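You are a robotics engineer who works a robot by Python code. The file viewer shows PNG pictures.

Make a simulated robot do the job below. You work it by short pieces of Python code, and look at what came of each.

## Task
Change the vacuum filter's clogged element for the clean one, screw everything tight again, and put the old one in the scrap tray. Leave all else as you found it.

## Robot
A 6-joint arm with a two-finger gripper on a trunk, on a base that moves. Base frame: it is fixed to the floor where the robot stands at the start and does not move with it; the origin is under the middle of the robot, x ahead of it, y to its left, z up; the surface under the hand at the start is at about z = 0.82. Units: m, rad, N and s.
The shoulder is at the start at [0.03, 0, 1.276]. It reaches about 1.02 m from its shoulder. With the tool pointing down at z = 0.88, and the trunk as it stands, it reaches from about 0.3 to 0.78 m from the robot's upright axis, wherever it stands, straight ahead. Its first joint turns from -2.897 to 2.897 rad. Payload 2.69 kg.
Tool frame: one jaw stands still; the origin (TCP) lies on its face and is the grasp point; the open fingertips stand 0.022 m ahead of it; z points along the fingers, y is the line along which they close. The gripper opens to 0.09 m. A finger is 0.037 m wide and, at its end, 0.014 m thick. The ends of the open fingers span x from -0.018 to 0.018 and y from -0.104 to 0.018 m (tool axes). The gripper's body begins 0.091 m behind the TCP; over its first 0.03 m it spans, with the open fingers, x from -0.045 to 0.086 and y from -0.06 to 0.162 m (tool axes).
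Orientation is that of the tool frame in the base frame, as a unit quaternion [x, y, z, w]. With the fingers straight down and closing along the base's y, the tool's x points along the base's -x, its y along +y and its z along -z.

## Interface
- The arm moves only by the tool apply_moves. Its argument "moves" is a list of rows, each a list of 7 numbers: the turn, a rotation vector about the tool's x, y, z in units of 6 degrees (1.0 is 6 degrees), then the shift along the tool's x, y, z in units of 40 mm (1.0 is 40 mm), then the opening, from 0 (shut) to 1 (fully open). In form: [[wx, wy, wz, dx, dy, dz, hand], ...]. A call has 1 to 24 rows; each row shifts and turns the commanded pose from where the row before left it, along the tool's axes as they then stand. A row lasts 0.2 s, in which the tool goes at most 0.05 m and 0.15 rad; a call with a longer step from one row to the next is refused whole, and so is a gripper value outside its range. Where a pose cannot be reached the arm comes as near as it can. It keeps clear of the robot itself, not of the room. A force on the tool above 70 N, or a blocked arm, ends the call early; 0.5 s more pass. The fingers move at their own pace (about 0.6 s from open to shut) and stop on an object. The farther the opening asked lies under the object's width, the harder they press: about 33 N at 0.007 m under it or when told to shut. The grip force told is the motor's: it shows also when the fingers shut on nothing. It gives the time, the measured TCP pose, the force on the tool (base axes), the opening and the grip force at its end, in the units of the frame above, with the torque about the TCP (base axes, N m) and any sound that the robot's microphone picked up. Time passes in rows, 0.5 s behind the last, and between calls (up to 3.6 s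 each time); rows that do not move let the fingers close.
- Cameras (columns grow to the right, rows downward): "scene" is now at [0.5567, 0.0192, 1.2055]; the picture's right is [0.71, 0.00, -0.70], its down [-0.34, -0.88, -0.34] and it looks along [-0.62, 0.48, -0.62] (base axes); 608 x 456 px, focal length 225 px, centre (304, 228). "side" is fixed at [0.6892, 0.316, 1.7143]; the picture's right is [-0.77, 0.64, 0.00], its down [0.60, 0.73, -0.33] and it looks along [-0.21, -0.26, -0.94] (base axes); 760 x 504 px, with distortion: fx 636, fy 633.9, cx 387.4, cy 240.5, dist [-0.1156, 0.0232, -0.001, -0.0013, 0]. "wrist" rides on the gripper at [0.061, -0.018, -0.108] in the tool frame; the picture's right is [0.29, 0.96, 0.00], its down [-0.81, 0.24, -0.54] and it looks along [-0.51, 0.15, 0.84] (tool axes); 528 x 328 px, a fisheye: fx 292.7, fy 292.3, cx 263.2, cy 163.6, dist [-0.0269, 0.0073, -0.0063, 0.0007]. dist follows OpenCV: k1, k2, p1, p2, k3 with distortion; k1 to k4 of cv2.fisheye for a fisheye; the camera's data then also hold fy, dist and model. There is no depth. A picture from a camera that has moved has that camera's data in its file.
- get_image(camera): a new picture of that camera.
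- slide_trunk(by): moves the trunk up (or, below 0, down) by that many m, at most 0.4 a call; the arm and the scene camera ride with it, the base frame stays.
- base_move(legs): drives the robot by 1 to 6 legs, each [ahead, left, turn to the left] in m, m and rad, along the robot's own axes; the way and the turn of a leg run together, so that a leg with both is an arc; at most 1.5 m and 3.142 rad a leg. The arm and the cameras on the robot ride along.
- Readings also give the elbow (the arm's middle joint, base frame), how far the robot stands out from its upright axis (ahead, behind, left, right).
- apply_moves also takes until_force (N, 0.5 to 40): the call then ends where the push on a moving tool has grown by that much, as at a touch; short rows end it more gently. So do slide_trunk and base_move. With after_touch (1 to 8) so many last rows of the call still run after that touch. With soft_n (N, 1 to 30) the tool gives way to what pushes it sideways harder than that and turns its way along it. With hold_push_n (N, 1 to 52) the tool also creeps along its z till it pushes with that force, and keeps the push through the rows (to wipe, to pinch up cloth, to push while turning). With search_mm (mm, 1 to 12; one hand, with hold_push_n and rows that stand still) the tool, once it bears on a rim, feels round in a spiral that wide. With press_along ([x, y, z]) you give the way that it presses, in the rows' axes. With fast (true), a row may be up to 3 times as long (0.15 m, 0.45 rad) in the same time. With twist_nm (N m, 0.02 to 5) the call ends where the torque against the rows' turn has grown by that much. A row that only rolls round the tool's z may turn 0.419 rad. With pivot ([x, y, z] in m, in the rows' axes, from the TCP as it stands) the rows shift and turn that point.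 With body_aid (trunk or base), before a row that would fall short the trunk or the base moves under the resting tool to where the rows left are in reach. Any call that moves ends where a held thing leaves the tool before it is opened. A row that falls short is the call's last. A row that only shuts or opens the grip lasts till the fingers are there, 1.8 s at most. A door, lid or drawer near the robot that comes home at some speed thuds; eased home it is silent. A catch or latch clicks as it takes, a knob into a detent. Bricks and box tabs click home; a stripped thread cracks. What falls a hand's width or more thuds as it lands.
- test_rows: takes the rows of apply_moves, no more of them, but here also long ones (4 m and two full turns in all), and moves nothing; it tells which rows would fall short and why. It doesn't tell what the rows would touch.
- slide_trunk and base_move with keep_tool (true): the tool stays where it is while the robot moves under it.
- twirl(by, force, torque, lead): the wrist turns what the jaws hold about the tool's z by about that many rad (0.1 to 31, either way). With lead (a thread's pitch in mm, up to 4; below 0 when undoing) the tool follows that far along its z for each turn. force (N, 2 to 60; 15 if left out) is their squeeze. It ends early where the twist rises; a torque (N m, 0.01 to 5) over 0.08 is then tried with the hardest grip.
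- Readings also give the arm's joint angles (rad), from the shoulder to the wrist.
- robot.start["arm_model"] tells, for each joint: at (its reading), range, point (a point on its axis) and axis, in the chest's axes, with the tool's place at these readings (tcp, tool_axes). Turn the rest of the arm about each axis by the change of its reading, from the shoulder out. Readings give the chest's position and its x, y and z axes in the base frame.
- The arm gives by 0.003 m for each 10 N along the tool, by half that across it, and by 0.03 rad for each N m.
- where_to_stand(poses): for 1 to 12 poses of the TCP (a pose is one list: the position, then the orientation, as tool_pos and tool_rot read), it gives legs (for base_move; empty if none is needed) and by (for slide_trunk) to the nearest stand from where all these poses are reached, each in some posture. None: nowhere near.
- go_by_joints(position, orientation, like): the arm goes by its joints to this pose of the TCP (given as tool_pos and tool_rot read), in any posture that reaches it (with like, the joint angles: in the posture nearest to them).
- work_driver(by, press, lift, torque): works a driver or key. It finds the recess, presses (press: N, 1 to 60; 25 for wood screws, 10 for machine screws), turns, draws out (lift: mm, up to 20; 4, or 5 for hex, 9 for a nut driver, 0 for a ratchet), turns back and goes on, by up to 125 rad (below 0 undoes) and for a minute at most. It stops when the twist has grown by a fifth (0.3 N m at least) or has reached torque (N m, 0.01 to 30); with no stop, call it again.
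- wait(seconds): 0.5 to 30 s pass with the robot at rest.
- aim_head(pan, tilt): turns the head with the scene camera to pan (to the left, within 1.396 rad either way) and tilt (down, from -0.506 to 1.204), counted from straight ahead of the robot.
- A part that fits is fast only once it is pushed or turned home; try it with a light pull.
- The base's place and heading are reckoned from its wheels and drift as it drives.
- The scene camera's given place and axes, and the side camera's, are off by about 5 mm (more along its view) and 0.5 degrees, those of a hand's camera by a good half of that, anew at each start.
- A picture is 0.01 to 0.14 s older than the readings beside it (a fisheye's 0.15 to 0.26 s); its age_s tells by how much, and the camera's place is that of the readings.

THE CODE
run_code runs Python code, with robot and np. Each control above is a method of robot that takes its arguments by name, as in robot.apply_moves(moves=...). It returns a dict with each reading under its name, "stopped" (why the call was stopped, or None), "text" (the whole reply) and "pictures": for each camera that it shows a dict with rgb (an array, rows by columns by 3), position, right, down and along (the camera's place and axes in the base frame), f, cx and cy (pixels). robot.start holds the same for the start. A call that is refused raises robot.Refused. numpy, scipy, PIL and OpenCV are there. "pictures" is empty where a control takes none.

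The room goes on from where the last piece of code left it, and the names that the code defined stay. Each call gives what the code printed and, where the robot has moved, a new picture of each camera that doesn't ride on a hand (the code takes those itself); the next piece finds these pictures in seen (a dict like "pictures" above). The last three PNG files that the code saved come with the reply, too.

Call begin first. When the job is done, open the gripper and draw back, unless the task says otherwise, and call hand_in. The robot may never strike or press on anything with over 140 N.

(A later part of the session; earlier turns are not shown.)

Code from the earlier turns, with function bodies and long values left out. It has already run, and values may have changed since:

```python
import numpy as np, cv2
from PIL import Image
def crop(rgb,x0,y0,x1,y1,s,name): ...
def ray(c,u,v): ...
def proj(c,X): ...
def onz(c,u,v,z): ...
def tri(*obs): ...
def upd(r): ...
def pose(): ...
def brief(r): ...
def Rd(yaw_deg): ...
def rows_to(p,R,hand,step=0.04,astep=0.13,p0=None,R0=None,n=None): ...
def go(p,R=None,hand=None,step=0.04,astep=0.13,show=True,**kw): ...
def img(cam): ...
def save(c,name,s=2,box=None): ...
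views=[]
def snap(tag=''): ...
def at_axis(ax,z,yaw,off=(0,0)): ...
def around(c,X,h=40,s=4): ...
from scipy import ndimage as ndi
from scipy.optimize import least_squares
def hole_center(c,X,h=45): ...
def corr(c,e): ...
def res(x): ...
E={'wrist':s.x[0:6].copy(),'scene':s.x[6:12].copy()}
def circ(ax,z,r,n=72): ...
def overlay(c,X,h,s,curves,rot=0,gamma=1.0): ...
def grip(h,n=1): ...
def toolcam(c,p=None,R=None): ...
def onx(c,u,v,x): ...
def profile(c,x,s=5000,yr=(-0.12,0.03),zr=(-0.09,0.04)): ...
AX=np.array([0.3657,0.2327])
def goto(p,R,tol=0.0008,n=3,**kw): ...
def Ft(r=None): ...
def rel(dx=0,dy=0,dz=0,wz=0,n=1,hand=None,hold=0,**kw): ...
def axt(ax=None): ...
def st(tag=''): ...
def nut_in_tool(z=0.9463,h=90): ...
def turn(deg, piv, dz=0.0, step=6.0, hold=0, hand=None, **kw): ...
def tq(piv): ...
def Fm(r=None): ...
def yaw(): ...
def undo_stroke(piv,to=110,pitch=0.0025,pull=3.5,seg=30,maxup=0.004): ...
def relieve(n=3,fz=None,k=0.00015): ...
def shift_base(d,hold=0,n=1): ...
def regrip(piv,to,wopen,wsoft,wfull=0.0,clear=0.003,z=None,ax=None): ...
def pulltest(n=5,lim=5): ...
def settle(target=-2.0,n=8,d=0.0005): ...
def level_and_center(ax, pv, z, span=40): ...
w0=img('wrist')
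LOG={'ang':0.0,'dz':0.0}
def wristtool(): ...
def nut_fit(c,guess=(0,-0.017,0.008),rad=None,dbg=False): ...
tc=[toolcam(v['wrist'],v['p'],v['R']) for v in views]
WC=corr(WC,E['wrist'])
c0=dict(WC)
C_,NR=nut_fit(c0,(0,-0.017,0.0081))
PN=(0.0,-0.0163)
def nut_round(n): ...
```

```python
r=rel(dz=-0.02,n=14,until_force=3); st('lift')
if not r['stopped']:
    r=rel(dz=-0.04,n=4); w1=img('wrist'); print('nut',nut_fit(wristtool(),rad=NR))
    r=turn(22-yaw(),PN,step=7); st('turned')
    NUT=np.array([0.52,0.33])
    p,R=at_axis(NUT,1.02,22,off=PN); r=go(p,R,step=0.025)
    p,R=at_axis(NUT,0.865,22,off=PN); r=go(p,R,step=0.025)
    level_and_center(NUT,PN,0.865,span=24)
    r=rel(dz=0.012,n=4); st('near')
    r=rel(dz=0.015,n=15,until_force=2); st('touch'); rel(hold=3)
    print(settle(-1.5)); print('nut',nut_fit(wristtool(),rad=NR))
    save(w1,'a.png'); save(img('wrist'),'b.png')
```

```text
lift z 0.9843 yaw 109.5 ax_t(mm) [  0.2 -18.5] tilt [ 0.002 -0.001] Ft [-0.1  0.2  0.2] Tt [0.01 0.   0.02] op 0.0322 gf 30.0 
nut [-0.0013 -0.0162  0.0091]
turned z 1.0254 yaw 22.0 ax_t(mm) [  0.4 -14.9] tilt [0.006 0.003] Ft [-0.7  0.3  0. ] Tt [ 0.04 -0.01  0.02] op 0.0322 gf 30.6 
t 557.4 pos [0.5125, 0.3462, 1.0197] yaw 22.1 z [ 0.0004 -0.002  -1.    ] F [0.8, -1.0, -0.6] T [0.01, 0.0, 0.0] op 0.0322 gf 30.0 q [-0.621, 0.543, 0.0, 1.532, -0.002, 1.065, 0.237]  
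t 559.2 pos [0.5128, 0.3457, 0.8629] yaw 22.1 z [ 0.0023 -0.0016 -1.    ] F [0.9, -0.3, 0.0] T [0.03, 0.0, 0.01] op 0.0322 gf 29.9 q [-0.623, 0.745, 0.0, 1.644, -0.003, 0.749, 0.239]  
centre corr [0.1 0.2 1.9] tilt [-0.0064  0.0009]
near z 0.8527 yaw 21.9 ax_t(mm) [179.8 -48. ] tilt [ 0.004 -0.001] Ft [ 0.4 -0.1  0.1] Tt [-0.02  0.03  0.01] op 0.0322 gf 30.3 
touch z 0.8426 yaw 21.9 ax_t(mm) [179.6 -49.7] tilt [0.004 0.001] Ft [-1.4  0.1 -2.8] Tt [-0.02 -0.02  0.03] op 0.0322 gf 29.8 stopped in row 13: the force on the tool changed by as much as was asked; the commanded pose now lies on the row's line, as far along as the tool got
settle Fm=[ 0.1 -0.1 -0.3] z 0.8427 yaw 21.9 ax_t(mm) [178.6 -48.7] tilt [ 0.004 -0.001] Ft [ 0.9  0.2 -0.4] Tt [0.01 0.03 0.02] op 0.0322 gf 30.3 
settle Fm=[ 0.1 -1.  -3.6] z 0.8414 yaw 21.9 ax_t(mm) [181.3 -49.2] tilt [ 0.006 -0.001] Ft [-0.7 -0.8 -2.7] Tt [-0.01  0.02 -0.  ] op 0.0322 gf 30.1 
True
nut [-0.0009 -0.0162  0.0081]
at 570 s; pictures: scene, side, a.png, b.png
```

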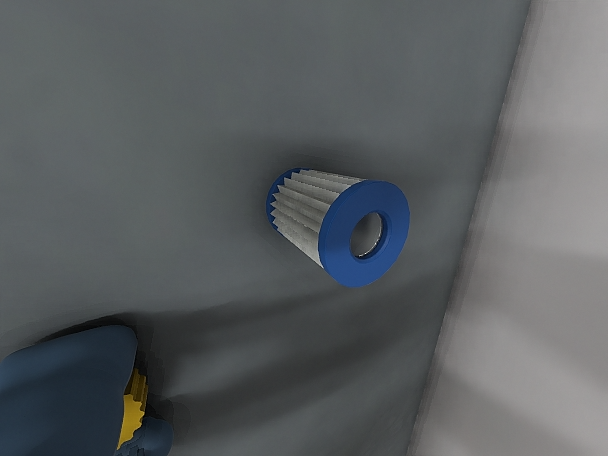

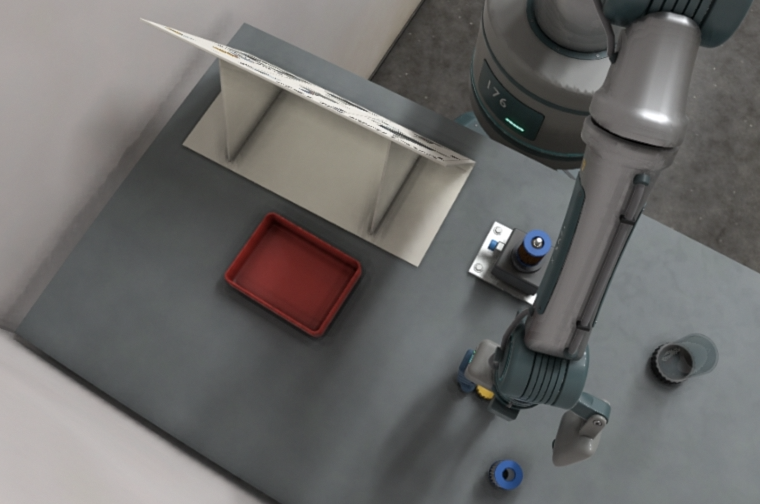

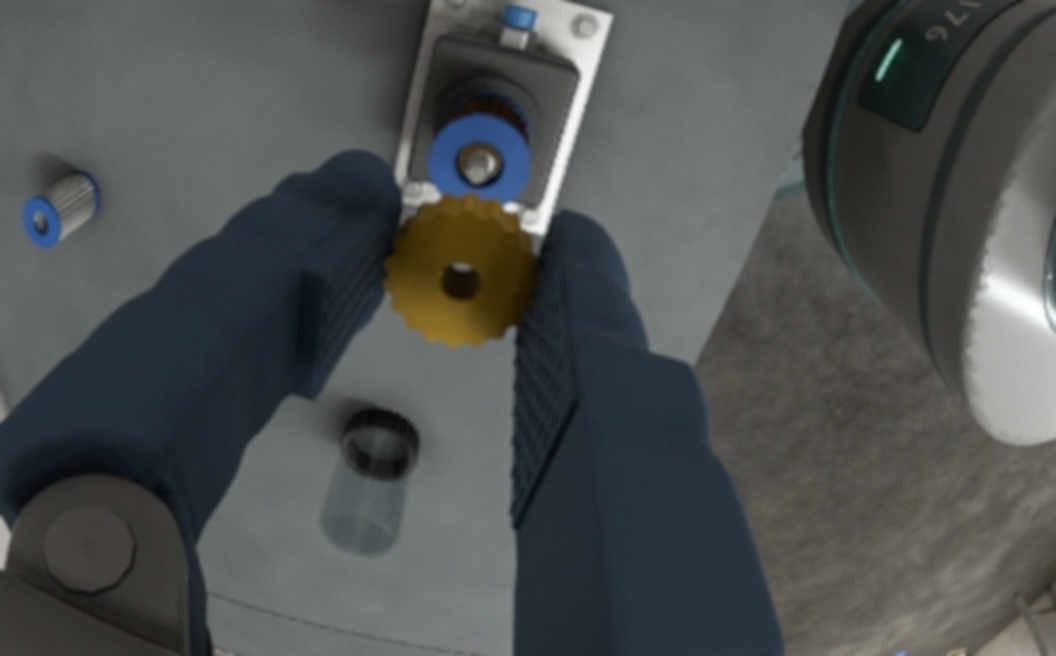

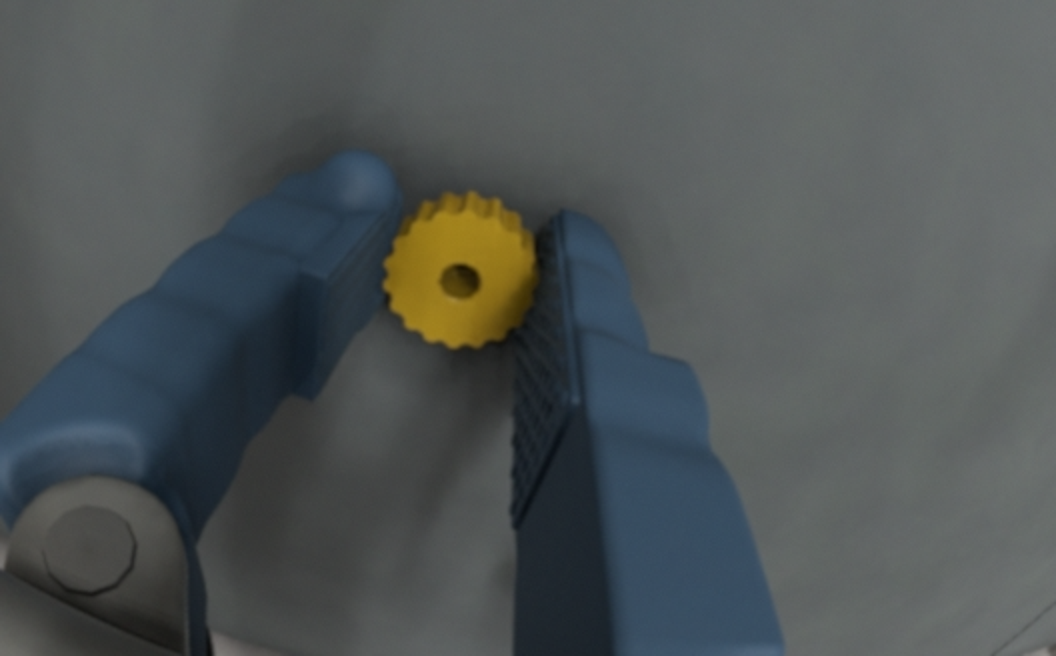

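```python
nut_place=pose(); nut_img=img('wrist'); v_clean=snap('clean_close')
rel(dz=-0.0005)
rel(hand=0.037/0.09,hold=2); st('open')
rel(hand=0.046/0.09,hold=1); rel(dy=0.003,hold=2); st('off')
wa=wristtool(); print('nut',nut_fit(wa,guess=(0,-0.019,0.008),rad=NR))
r=rel(dz=-0.17,n=8); st('up')
p,R=at_axis(AX,1.02,22,off=(0,-0.022)); r=go(p,R,hand=0.058/0.09)
level_and_center(AX,(0,-0.022),0.985,span=40); st('above')
v=snap('stud')
c=corr(v['wrist'],E['wrist'])
Image.fromarray(overlay(c,[*AX,0.93],70,7,[circ(AX,0.931,0.018),circ(AX,0.931,0.008),circ(AX,0.941,0.004)],gamma=0.8)).save('a.png')
save(wa,'b.png')
```

```text
open z 0.8413 yaw 21.9 ax_t(mm) [181.7 -49.4] tilt [0.002 0.   ] Ft [-0.3  0.5  0. ] Tt [-0.03 -0.    0.01] op 0.037 gf 0.0 
off z 0.8419 yaw 21.9 ax_t(mm) [179.3 -52.9] tilt [ 0.    -0.002] Ft [-0.7  0.5 -0.6] Tt [0.01 0.01 0.01] op 0.046 gf 0.1 
nut [-0.0004 -0.0208  0.0061]
up z 1.0110 yaw 21.9 ax_t(mm) [179.  -52.3] tilt [ 0.    -0.002] Ft [ 0.7 -0.5  0.9] Tt [ 0.01  0.04 -0.04] op 0.046 gf 0.0 
t 577.7 pos [0.3564, 0.2529, 1.0209] yaw 21.9 z [ 0.0039  0.0008 -1.    ] F [0.5, 0.8, 0.3] T [0.01, 0.02, -0.01] op 0.0579 gf 0.1 q [-0.66, 0.152, 0.0, 2.128, -0.003, 0.855, 0.279]  
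centre corr [ -0.3  -0.  -34.6] tilt [-0.0002  0.0007]
above z 0.9868 yaw 22.0 ax_t(mm) [  1.3 -21.4] tilt [0.002 0.002] Ft [-0.   0.  -0.5] Tt [ 0.02 -0.   -0.01] op 0.0579 gf 0.0
at 583 s; pictures: scene, side, a.png, b.png
```

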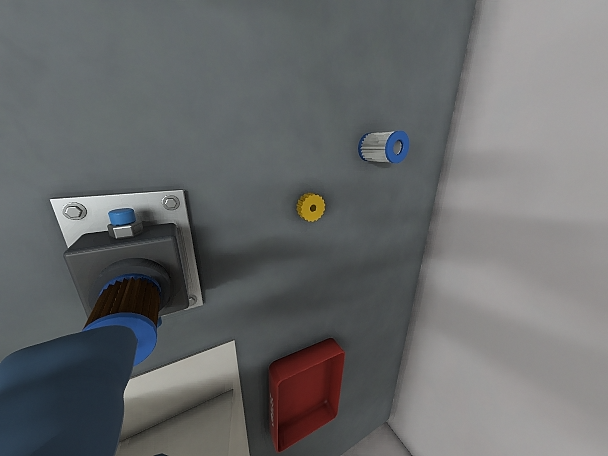

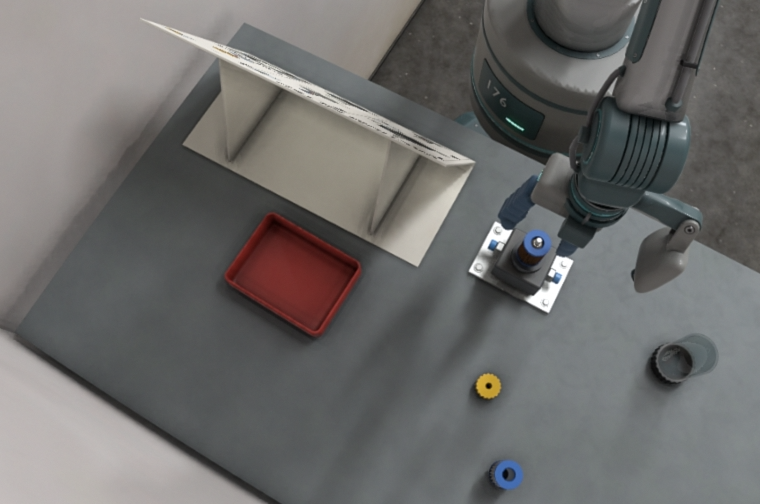

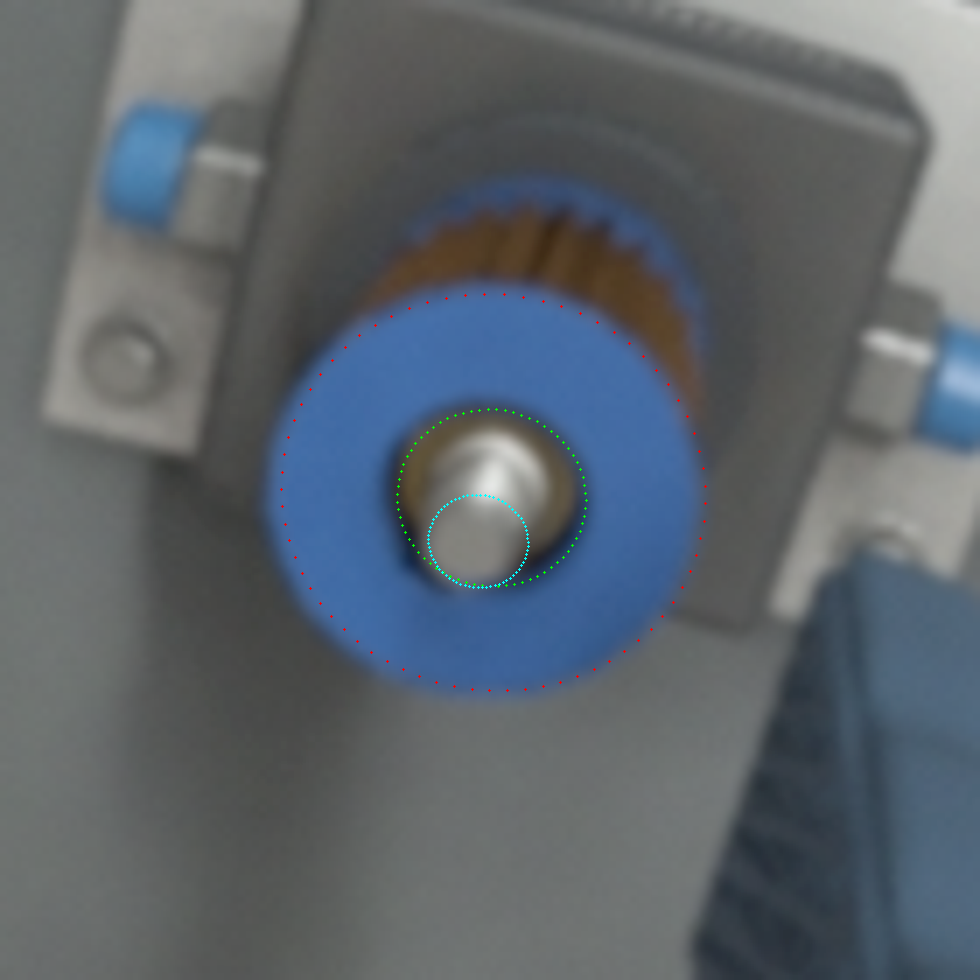

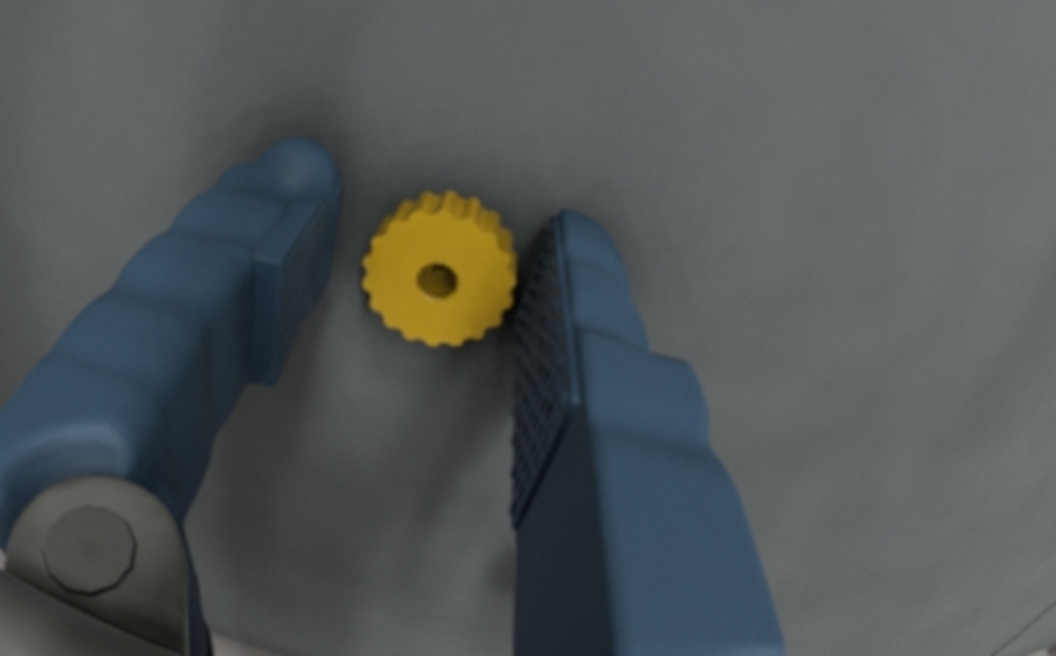

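```python
PE=(0.0,-0.018)
r=rel(dz=0.066,n=22,until_force=3); st('down')
if not r['stopped']:
    rel(dy=-0.003,hold=3); st('a')
    for i in range(5):
        r=rel(dy=-0.0007,hold=3); st('touch Fm=%s'%np.round(Fm(),1))
        if Fm()[1]>0.8 or axt()[1]>-0.0175: break
    for w_ in [0.042,0.038,0.034,0.030]:
        r=rel(hand=w_/0.09,n=1,hold=3); st('close %.3f'%w_)
        if r['grasp_force']>12: break
    relieve(); st('rel')
old_in=wristtool(); old_pose=pose()
save(old_in,'a.png',4,(100,40,340,260))
```

```text
down z 0.9193 yaw 22.0 ax_t(mm) [  1.  -22.7] tilt [-0.     0.002] Ft [ 0.6 -0.2  0.1] Tt [-0.    0.01  0.  ] op 0.0579 gf 0.1 
a z 0.9195 yaw 22.0 ax_t(mm) [  1.4 -19.3] tilt [0.002 0.002] Ft [0.1 0.  1. ] Tt [-0.01  0.04  0.  ] op 0.0579 gf 0.0 
touch Fm=[ 0.2 -0.  -0.3] z 0.9195 yaw 22.0 ax_t(mm) [  1.4 -19.3] tilt [0.002 0.002] Ft [-0.8 -0.2  0.8] Tt [ 0.01  0.   -0.  ] op 0.0579 gf 0.0 
touch Fm=[0.  0.  0.5] z 0.9193 yaw 22.0 ax_t(mm) [  0.4 -18. ] tilt [0.002 0.002] Ft [-0.2  0.   0.3] Tt [ 0.01 -0.03  0.04] op 0.0579 gf 0.0 
touch Fm=[0.2 1.1 0. ] z 0.9195 yaw 22.0 ax_t(mm) [  0.7 -17.6] tilt [0.002 0.002] Ft [ 0.2  1.6 -0.4] Tt [0.01 0.   0.03] op 0.0579 gf 0.1 
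close 0.042 z 0.9190 yaw 22.0 ax_t(mm) [ -0.6 -17.2] tilt [-0.     0.002] Ft [ 0.1  2.  -0.5] Tt [ 0.03 -0.01 -0.  ] op 0.042 gf 0.1 
close 0.038 z 0.9190 yaw 22.0 ax_t(mm) [ -0.4 -17.2] tilt [-0.     0.002] Ft [ 1.1  2.4 -2. ] Tt [-0.01  0.02  0.  ] op 0.0378 gf 0.0 
close 0.034 z 0.9190 yaw 22.1 ax_t(mm) [ -0.7 -17. ] tilt [-0.002 -0.   ] Ft [-1.4  2.4 -2. ] Tt [-0.05 -0.04 -0.04] op 0.0353 gf 3.4 
close 0.030 z 0.9190 yaw 22.1 ax_t(mm) [ -0.7 -16.8] tilt [-0.002 -0.   ] Ft [ 0.8  0.9 -0.8] Tt [-0.02 -0.02 -0.02] op 0.0344 gf 20.8 
rel z 0.9189 yaw 22.1 ax_t(mm) [ -0.4 -17.1] tilt [-0.003  0.004] Ft [-0.8 -0.5 -1.5] Tt [ 0.03 -0.04  0.06] op 0.0344 gf 21.3
at 598 s; pictures: scene, side, a.png
```

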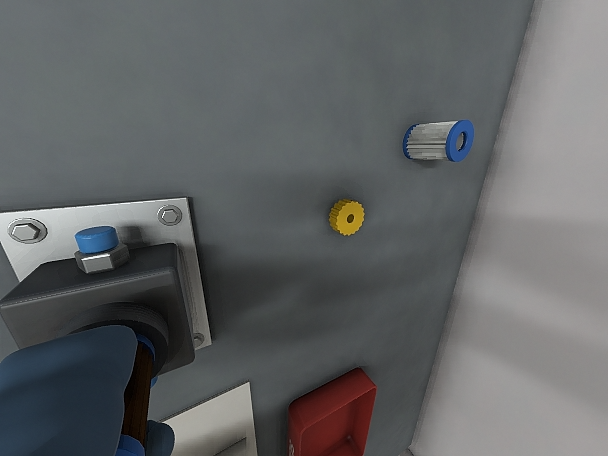

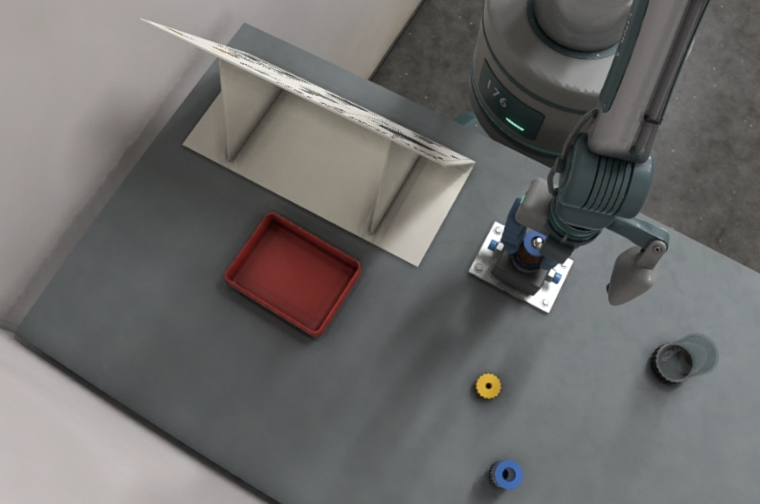

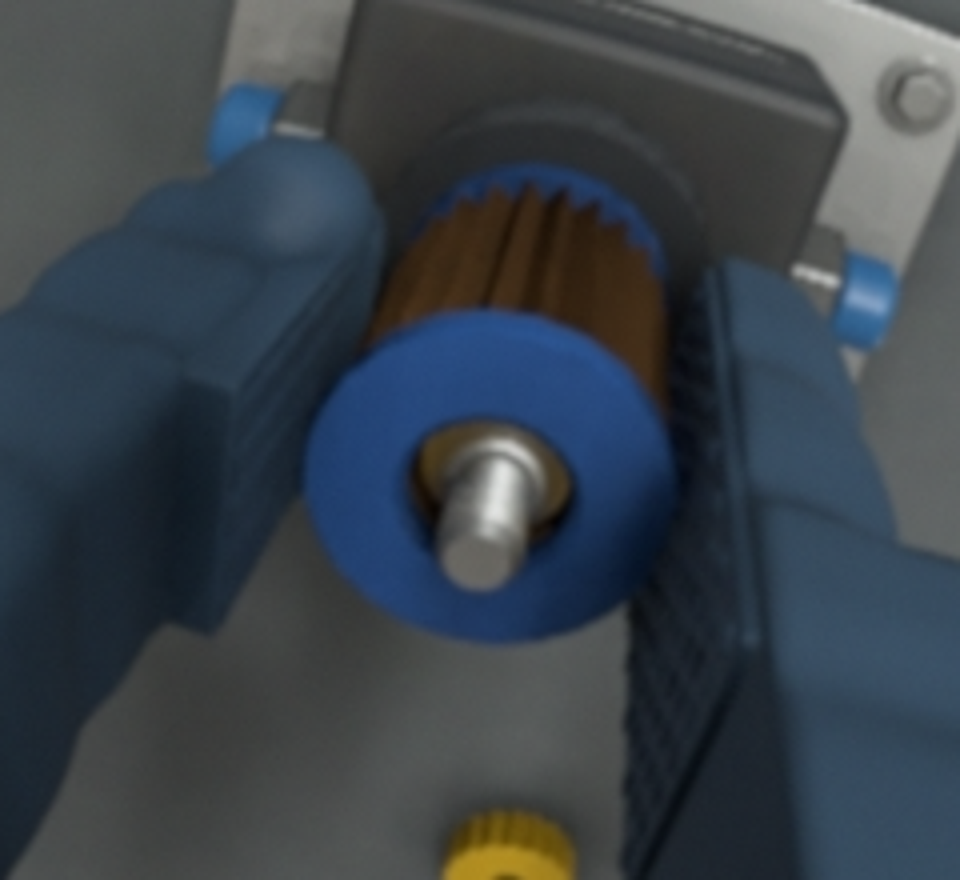

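```python
for i in range(4):
    r=rel(dz=-0.02,n=10,until_force=6); st('lift')
    if r['stopped']: break
if not r['stopped']:
    w1=img('wrist'); v=snap('stud_bare')
    r=rel(dz=-0.16,n=6)
    TR=np.array([0.630,0.040])
    r=go([0.60,0.26,1.16],Rd(22),step=0.03)
    p,R=at_axis(TR,1.16,20,off=PE); r=go(p,R,step=0.03)
    p,R=at_axis(TR,0.96,20,off=PE); r=go(p,R,step=0.02,until_force=5)
    save(w1,'a.png'); save(img('wrist'),'b.png'); print(r['elbow'])
```

```text
lift z 0.9404 yaw 22.1 ax_t(mm) [  0.8 -16. ] tilt [-0.003  0.004] Ft [ 0.1 -0.9 -0. ] Tt [ 0.02 -0.04 -0.  ] op 0.0344 gf 20.7 
lift z 0.9594 yaw 21.9 ax_t(mm) [  0.7 -17.9] tilt [-0.002 -0.   ] Ft [ 0.7 -0.4 -0.6] Tt [-0.01  0.02  0.02] op 0.0344 gf 20.8 
lift z 0.9796 yaw 22.0 ax_t(mm) [ -0.3 -17.7] tilt [0.004 0.003] Ft [-1.2  0.2 -0.3] Tt [ 0.04 -0.07 -0.04] op 0.0344 gf 20.8 
lift z 0.9992 yaw 22.0 ax_t(mm) [ -0.6 -16.9] tilt [0.004 0.003] Ft [ 0.1  0.  -0.1] Tt [-0.05  0.02  0.  ] op 0.0344 gf 21.3 
t 612.0 pos [0.6004, 0.2606, 1.1576] yaw 21.9 z [-0.0066  0.0028 -1.    ] F [0.7, -0.9, 0.0] T [0.02, 0.03, 0.02] op 0.0344 gf 21.2 q [-0.428, 0.552, 0.0, 1.134, 0.003, 1.456, 0.042]  
t 614.0 pos [0.623, 0.0553, 1.163] yaw 20.4 z [ 0.0011 -0.0059 -1.    ] F [-0.4, -0.1, -0.4] T [-0.02, 0.03, 0.01] op 0.0344 gf 21.4 q [-0.094, 0.463, 0.0, 1.267, -0.005, 1.408, -0.26]  
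t 622.5 pos [0.6251, 0.0565, 0.9588] yaw 20.0 z [ 0.0066 -0.0029 -1.    ] F [0.2, -0.6, 0.1] T [-0.02, -0.02, -0.04] op 0.0344 gf 20.4 q [-0.098, 0.614, 0.0, 1.585, -0.003, 0.934, -0.248]  
[0.2964, 0.0257, 1.3887]
at 623 s; pictures: scene, side, a.png, b.png
```

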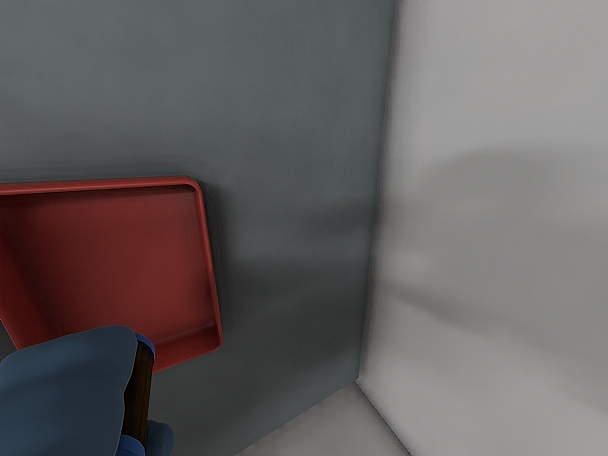

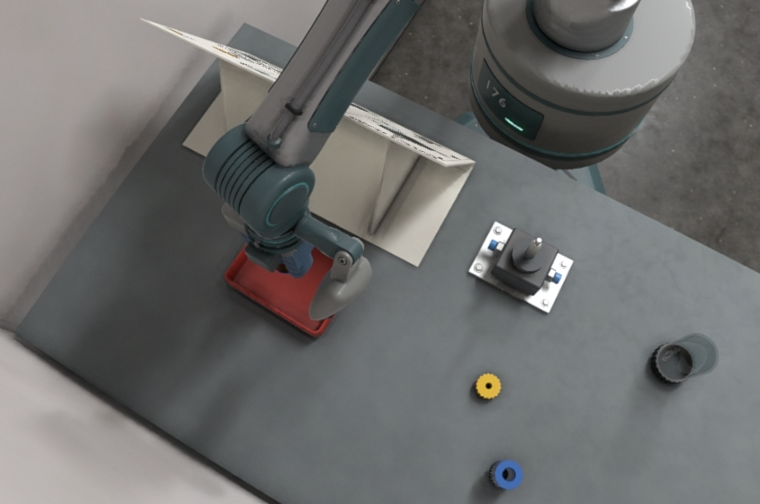

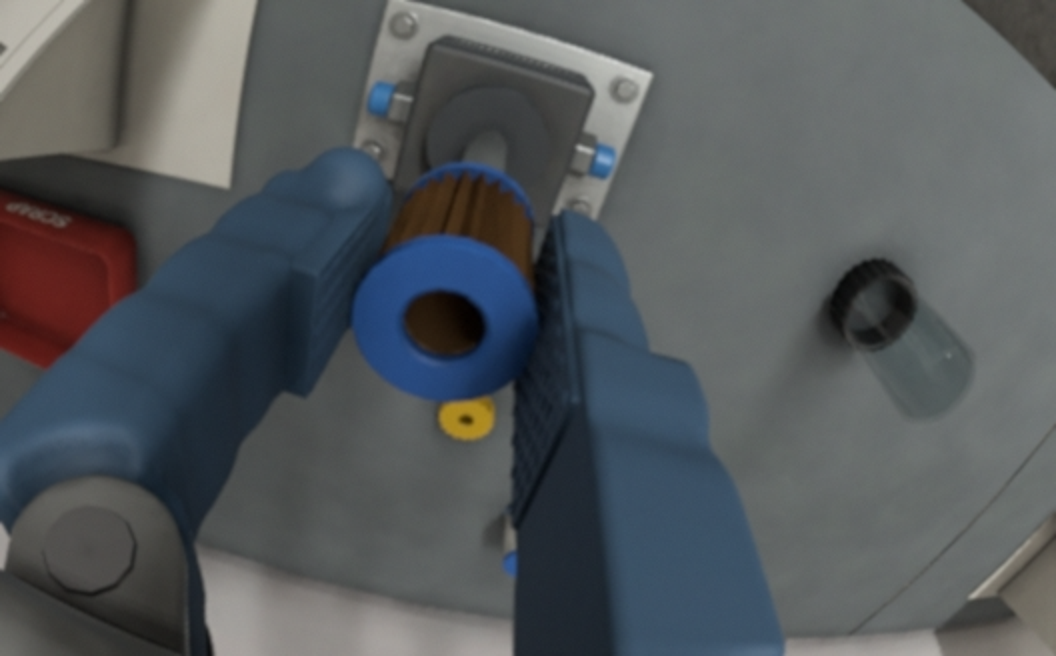

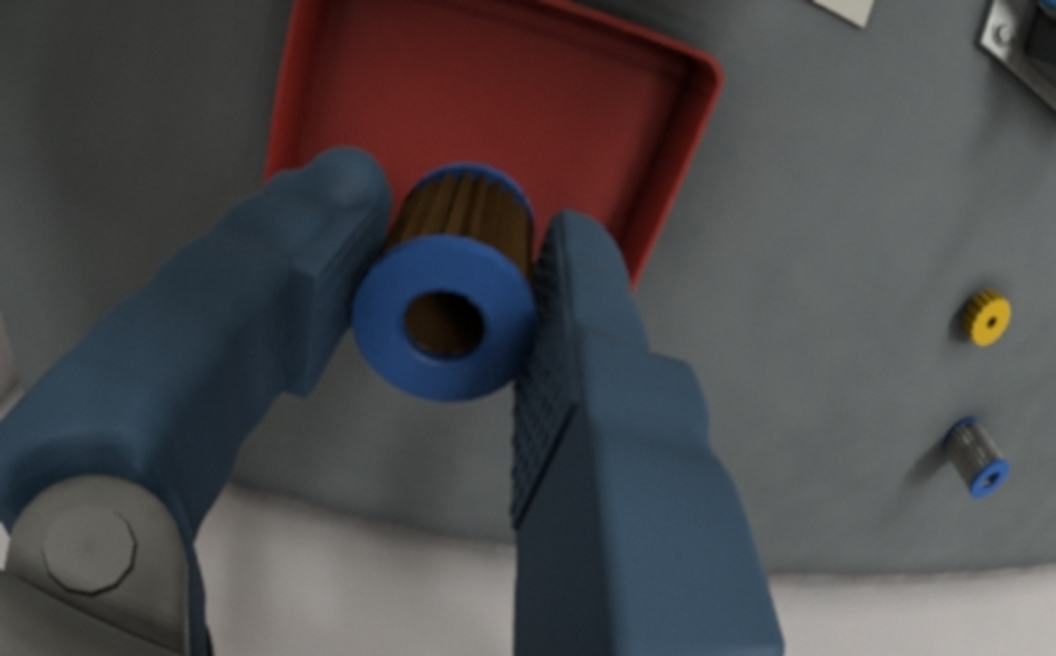

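```python
p,R=at_axis(TR,0.875,20,off=PE); r=go(p,R,step=0.01,until_force=4); st('near')
if not r['stopped']:
    r=rel(dz=0.022,n=20,until_force=2); st('touch'); rel(hold=3)
    if settle(-1.0):
        rel(hand=0.039/0.09,hold=2); st('open')
        rel(hand=0.05/0.09,hold=1); rel(dy=0.004,hold=1)
        w=img('wrist')
        r=rel(dz=-0.06,n=6); r=rel(dz=-0.24,n=8); st('up')
        save(w,'a.png')
```

```text
t 626.3 pos [0.6243, 0.0566, 0.8754] yaw 19.9 z [ 0.0009  0.0063 -1.    ] F [0.5, 0.2, -0.9] T [-0.01, 0.03, -0.01] op 0.0344 gf 20.7 q [-0.093, 0.733, 0.0, 1.628, 0.007, 0.775, -0.26]  
near z 0.8754 yaw 19.9 ax_t(mm) [183.1 253.7] tilt [0.001 0.006] Ft [-0.5  0.   0.9] Tt [-0.    0.03  0.01] op 0.0344 gf 20.7 
touch z 0.8609 yaw 19.9 ax_t(mm) [184. 252.] tilt [0.001 0.004] Ft [0.1 0.3 0.1] Tt [ 0.03 -0.01 -0.02] op 0.0344 gf 21.3 stopped in row 15: the force on the tool changed by as much as was asked; the commanded pose now lies on the row's line, as far along as the tool got
settle Fm=[ 0.  -0.2 -0. ] z 0.8609 yaw 19.9 ax_t(mm) [184. 252.] tilt [0.001 0.004] Ft [ 0.3  0.7 -0.7] Tt [-0.    0.01  0.01] op 0.0344 gf 20.9 
settle Fm=[-0.1  0.   0. ] z 0.8609 yaw 19.9 ax_t(mm) [184. 252.] tilt [0.001 0.004] Ft [0.5 0.1 1. ] Tt [-0.01  0.02 -0.03] op 0.0344 gf 20.5 
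settle Fm=[ 0.3  0.2 -3.1] z 0.8608 yaw 19.9 ax_t(mm) [184. 252.] tilt [0.002 0.002] Ft [ 0.5 -0.  -2.5] Tt [ 0.08  0.04 -0.01] op 0.0344 gf 20.8 
open z 0.8598 yaw 19.9 ax_t(mm) [183.6 252.8] tilt [0.002 0.002] Ft [ 0.7 -0.8 -0.1] Tt [0.01 0.04 0.  ] op 0.0384 gf 0.0 
up z 1.1594 yaw 19.9 ax_t(mm) [182.1 248.8] tilt [0. 0.] Ft [-0.   0.3 -0.4] Tt [-0.03  0.01  0.01] op 0.0504 gf 0.1
at 640 s; pictures: scene, side, a.png
```

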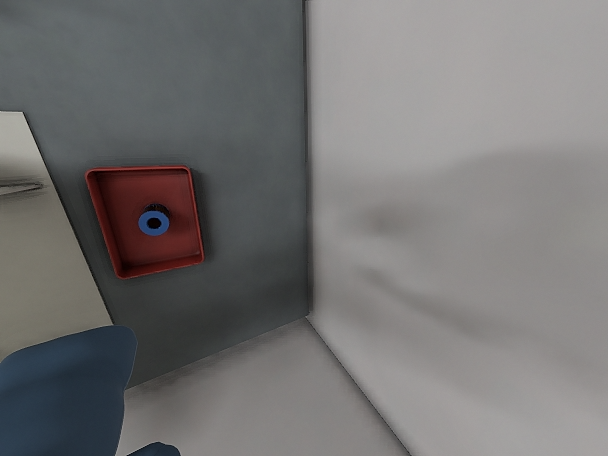

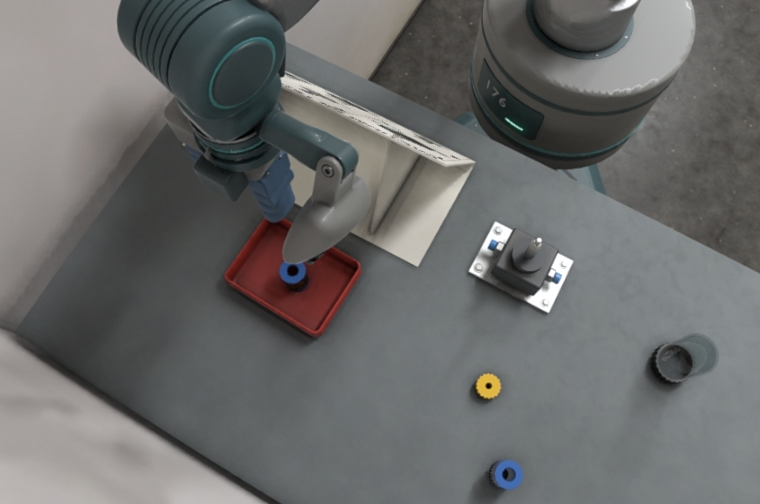

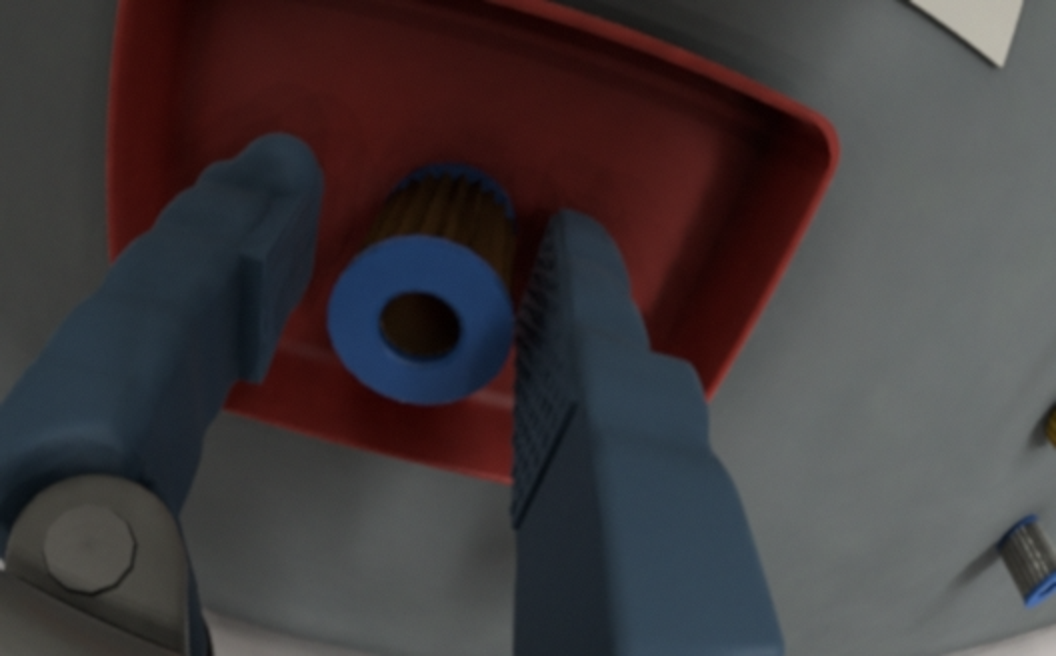

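```python
def blue_fit(c,guess,R_=0.018):
    # outer edge of the top cap on the side away from the camera, and the hole's edge; works in the frame of c
    a=cv2.GaussianBlur(cv2.resize(c['rgb'].astype(np.float32),None,fx=3,fy=3,interpolation=cv2.INTER_CUBIC),(0,0),1)
    b=(a[...,2]-a[...,0])/(a[...,2]+20)
    C=np.array(guess,float)
    for it in range(3):
        away=np.arctan2(*(C-c['position'])[[1,0]]); Q=[]
        for t in away+np.radians(np.arange(-100,101,5)):
            rr=np.arange(0.011,0.026,0.0001); X=C+np.outer(rr,[np.cos(t),np.sin(t),0])
            q=(proj(c,X)+.5)*3-.5; pr=ndi.map_coordinates(a[...,2]-a[...,0],[q[:,1],q[:,0]],order=1)
            g=-np.gradient(ndi.gaussian_filter1d(pr,3)); k=np.argmax(g)
            if g[k]>1.2 and 3<k<len(rr)-3: Q.append(X[k])
        Q=np.array(Q)
        s=least_squares(lambda x:np.hypot(Q[:,0]-x[0],Q[:,1]-x[1])-x[2],[C[0],C[1],R_],loss='soft_l1',f_scale=0.0002,x_scale=0.001)
        C[:2]=s.x[:2]
    return C,s.x[2],len(Q)
print('old in hand',blue_fit(old_in,(0,-0.018,-0.012)))
CL=np.array([0.587,0.427])
r=go([0.60,0.28,1.16],Rd(22),hand=0.06/0.09)
p,R=at_axis(CL,0.93,22,off=(0,-0.025)); r=go(p,R,step=0.03)
est=[]
for d in (0,25,-50,25):
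    if d: turn(d,(0,-0.025),step=7)
    v=snap('clean'); c=corr(v['wrist'],E['wrist']); f=blue_fit(c,[*CL,0.870]); print(f); est.append(f[0])
CL=np.mean(est,0)[:2]; print(CL)
Image.fromarray(overlay(c,[*CL,0.86],70,7,[circ(CL,0.870,0.018),circ(CL,0.870,0.008),circ(CL,0.82,0.018)],gamma=0.8)).save('a.png')
```

```text
old in hand (array([-0.0004, -0.0175, -0.012 ]), np.float64(0.018061163946515604), 37)
t 641.6 pos [0.6029, 0.2783, 1.163] yaw 21.7 z [-0.0047  0.0032 -1.    ] F [-0.2, -0.3, -0.1] T [0.0, 0.01, -0.02] op 0.0602 gf 0.0 q [-0.452, 0.581, 0.0, 1.075, 0.003, 1.484, 0.072]  
t 644.1 pos [0.5779, 0.4516, 0.9308] yaw 22.4 z [ 0.0016  0.0024 -1.    ] F [-0.7, 0.5, -0.6] T [0.0, 0.01, -0.02] op 0.0602 gf 0.0 q [-0.689, 0.929, 0.0, 1.068, -0.002, 1.14, 0.302]  
(array([0.5816, 0.4286, 0.87  ]), np.float64(0.017746041820685468), 41)
(array([0.5839, 0.4277, 0.87  ]), np.float64(0.017986625961463585), 41)
(array([0.5835, 0.4293, 0.87  ]), np.float64(0.018012693940158187), 41)
(array([0.5822, 0.4272, 0.87  ]), np.float64(0.01797118689596302), 41)
[0.5828 0.4282]
at 650 s; pictures: scene, side, a.png
```

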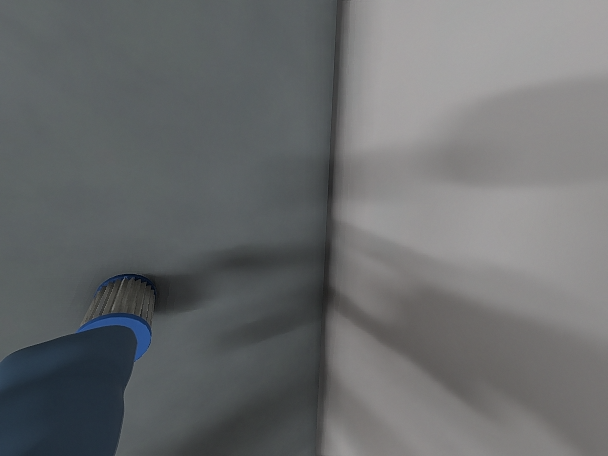

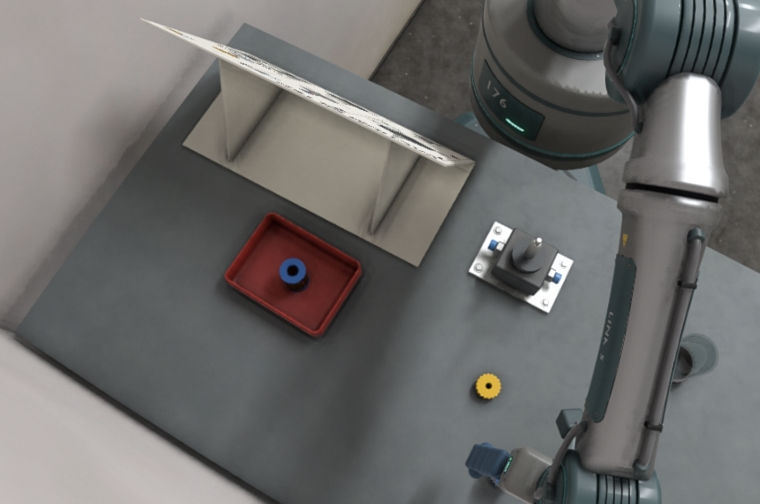

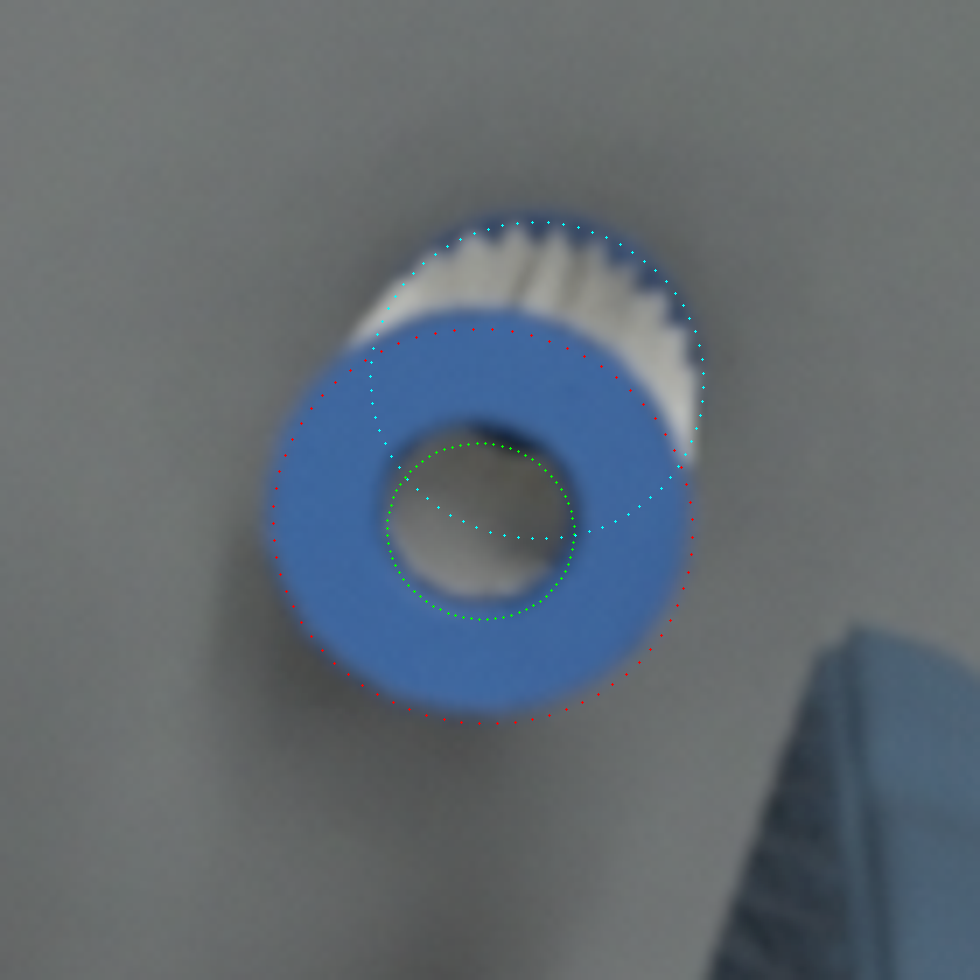

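```python
level_and_center(CL,(0,-0.024),0.905,span=30); st('above')
r=rel(dz=0.047,n=16,until_force=3); st('down')
for i in range(4):
    zt=pose()[0][2]-0.870
    C,rad,n=blue_fit(wristtool(),(0,-0.024 if i==0 else -0.02,zt)); print(C,rad,n)
    d=C[:2]-np.array([-0.0002,-0.0188])
    if np.abs(d).max()<0.0008: break
    rel(dx=float(d[0])*0.8,dy=float(d[1])*0.75,n=2,hold=2)
for w_ in [0.046,0.041,0.037,0.034,0.031]:
    r=rel(hand=w_/0.09,n=1,hold=2); st('close %.3f'%w_)
    if r['grasp_force']>12: break
cin=wristtool(); print(blue_fit(cin,(0,-0.018,-0.012)))
Image.fromarray(np.hstack([cv2.resize(x['rgb'][40:240,120:320],None,fx=4,fy=4,interpolation=cv2.INTER_CUBIC) for x in(old_in,cin)])).save('a.png')
```

```text
centre corr [ -4.5  -2.6 -22.8] tilt [ 0.0023 -0.0009]
above z 0.9059 yaw 21.9 ax_t(mm) [ 273.8 -124.1] tilt [ 0.002 -0.002] Ft [0.1 0.7 0.3] Tt [-0.03 -0.02 -0.02] op 0.0602 gf 0.1 
down z 0.8584 yaw 21.9 ax_t(mm) [ 273.7 -125.4] tilt [ 0.002 -0.002] Ft [ 0.2 -0.  -1.4] Tt [-0.01 -0.    0.02] op 0.0602 gf 0.1 
[-0.0009 -0.0238 -0.0116] 0.017815727040432106 41
[-0.0003 -0.0207 -0.0107] 0.01790068772998829 41
[-0.0008 -0.0187 -0.0104] 0.017977089630941145 41
close 0.046 z 0.8589 yaw 22.0 ax_t(mm) [ 273.9 -118.9] tilt [0. 0.] Ft [-0.4 -0.1  0.3] Tt [-0.02  0.    0.02] op 0.0458 gf 0.0 
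close 0.041 z 0.8584 yaw 22.0 ax_t(mm) [ 273.7 -119. ] tilt [-0.002 -0.002] Ft [-0.3  0.3 -0.3] Tt [-0.    0.01 -0.03] op 0.0416 gf 0.1 
close 0.037 z 0.8587 yaw 22.0 ax_t(mm) [ 274.1 -118.4] tilt [-0.002 -0.002] Ft [ 0.4 -0.   0.3] Tt [ 0.   -0.01  0.  ] op 0.0362 gf 0.1 
close 0.034 z 0.8590 yaw 22.0 ax_t(mm) [ 273.8 -118.8] tilt [ 0.    -0.002] Ft [ 0.1 -0.8 -1.6] Tt [ 0.03 -0.01  0.  ] op 0.0348 gf 5.4 
close 0.031 z 0.8590 yaw 22.0 ax_t(mm) [ 274.1 -119. ] tilt [ 0.001 -0.004] Ft [ 0.3 -0.7 -1.7] Tt [ 0.07 -0.01  0.05] op 0.035 gf 18.4 
(array([-0.0001, -0.0177, -0.012 ]), np.float64(0.017607921296810568), 36)
at 666 s; pictures: scene, side, a.png
```

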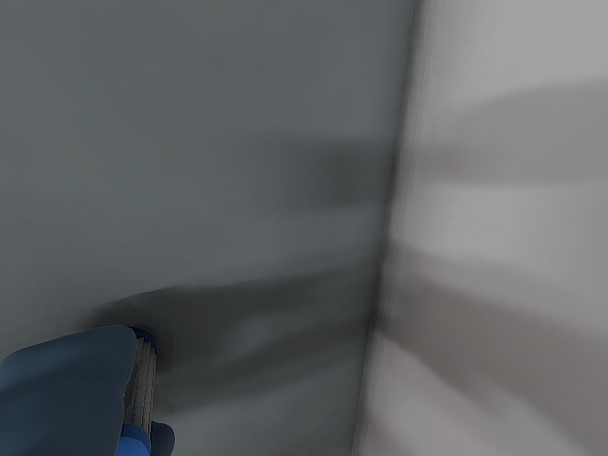

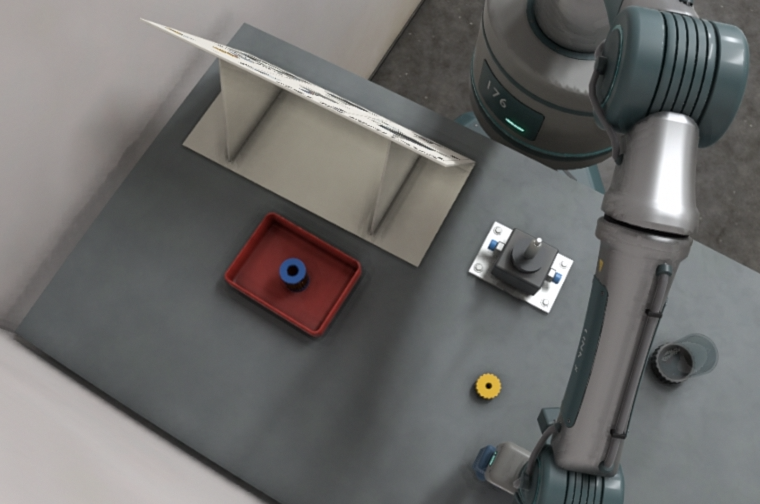

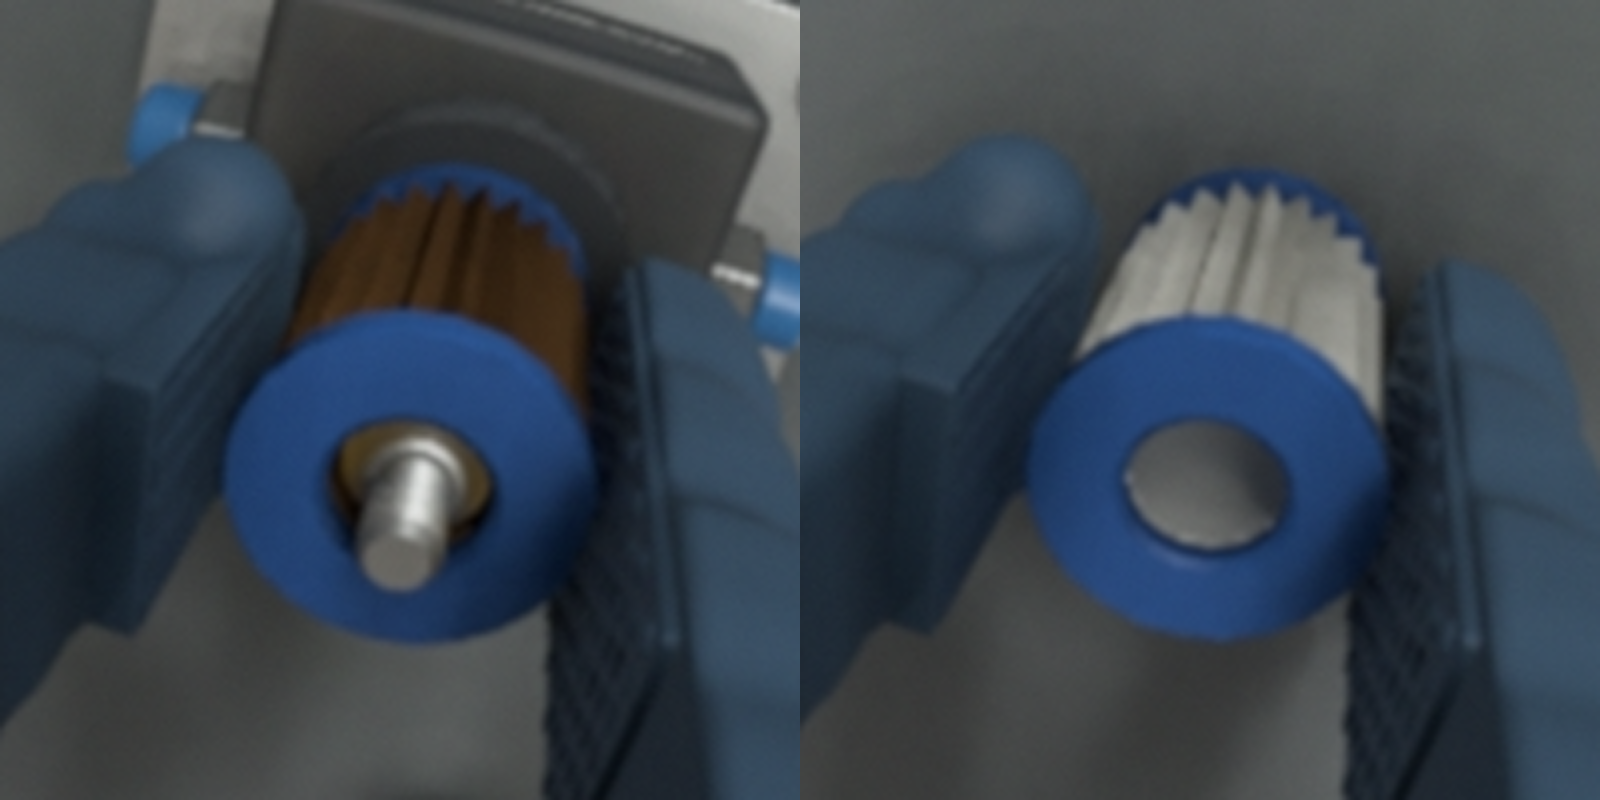

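```python
r=rel(dz=-0.03,n=6); r=rel(dz=-0.13,n=6); st('up')
PE=(-0.0002,-0.0176)
p,R=at_axis(AX,1.02,22,off=PE); r=go(p,R,step=0.025)
level_and_center(AX,PE,0.995,span=40); st('above')
w1=img('wrist'); print(blue_fit(wristtool(),(0,-0.018,-0.012)))
for i in range(7):
    r=rel(dz=0.01,n=8,until_force=3); st('down')
    if r['stopped']: break
save(w1,'a.png'); save(img('wrist'),'b.png')
```

```text
up z 1.0190 yaw 22.0 ax_t(mm) [ 274.5 -117.9] tilt [-0.002 -0.002] Ft [-0.   0.3 -0.1] Tt [ 0.   -0.01 -0.03] op 0.035 gf 18.7 
t 671.6 pos [0.3575, 0.2481, 1.0176] yaw 21.9 z [ 0.0039  0.0008 -1.    ] F [-0.3, -0.5, -0.3] T [0.01, 0.04, -0.01] op 0.035 gf 18.1 q [-0.649, 0.152, 0.0, 2.138, -0.002, 0.846, 0.267]  
centre corr [  0.4   1.4 -24.2] tilt [0.0005 0.0039]
above z 0.9943 yaw 21.8 ax_t(mm) [ -0.7 -18.3] tilt [-0.     0.002] Ft [0.2 0.4 0.8] Tt [-0.02  0.02 -0.03] op 0.035 gf 18.4 
(array([-0.0001, -0.0177, -0.012 ]), np.float64(0.017615431063704178), 37)
down z 0.9862 yaw 21.8 ax_t(mm) [  0.4 -18.3] tilt [-0.     0.002] Ft [ 0.4 -0.3 -0.7] Tt [-0.01 -0.01 -0.01] op 0.035 gf 18.0 
down z 0.9744 yaw 21.8 ax_t(mm) [  1.6 -19.3] tilt [-0.002  0.002] Ft [ 0.7  0.3 -0.5] Tt [-0.04  0.05  0.  ] op 0.035 gf 17.9 
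down z 0.9672 yaw 21.8 ax_t(mm) [  0.2 -18.2] tilt [-0.002  0.002] Ft [ 0.3 -0.7 -1.4] Tt [-0.    0.01  0.  ] op 0.035 gf 17.3 
down z 0.9641 yaw 21.7 ax_t(mm) [  0.5 -17. ] tilt [-0.002 -0.   ] Ft [ 1.3 -0.7 -0.6] Tt [0.06 0.06 0.03] op 0.035 gf 18.1 stopped in row 3: the force on the tool changed by as much as was asked; the commanded pose now lies on the row's line, as far along as the tool got
at 684 s; pictures: scene, side, a.png, b.png
```

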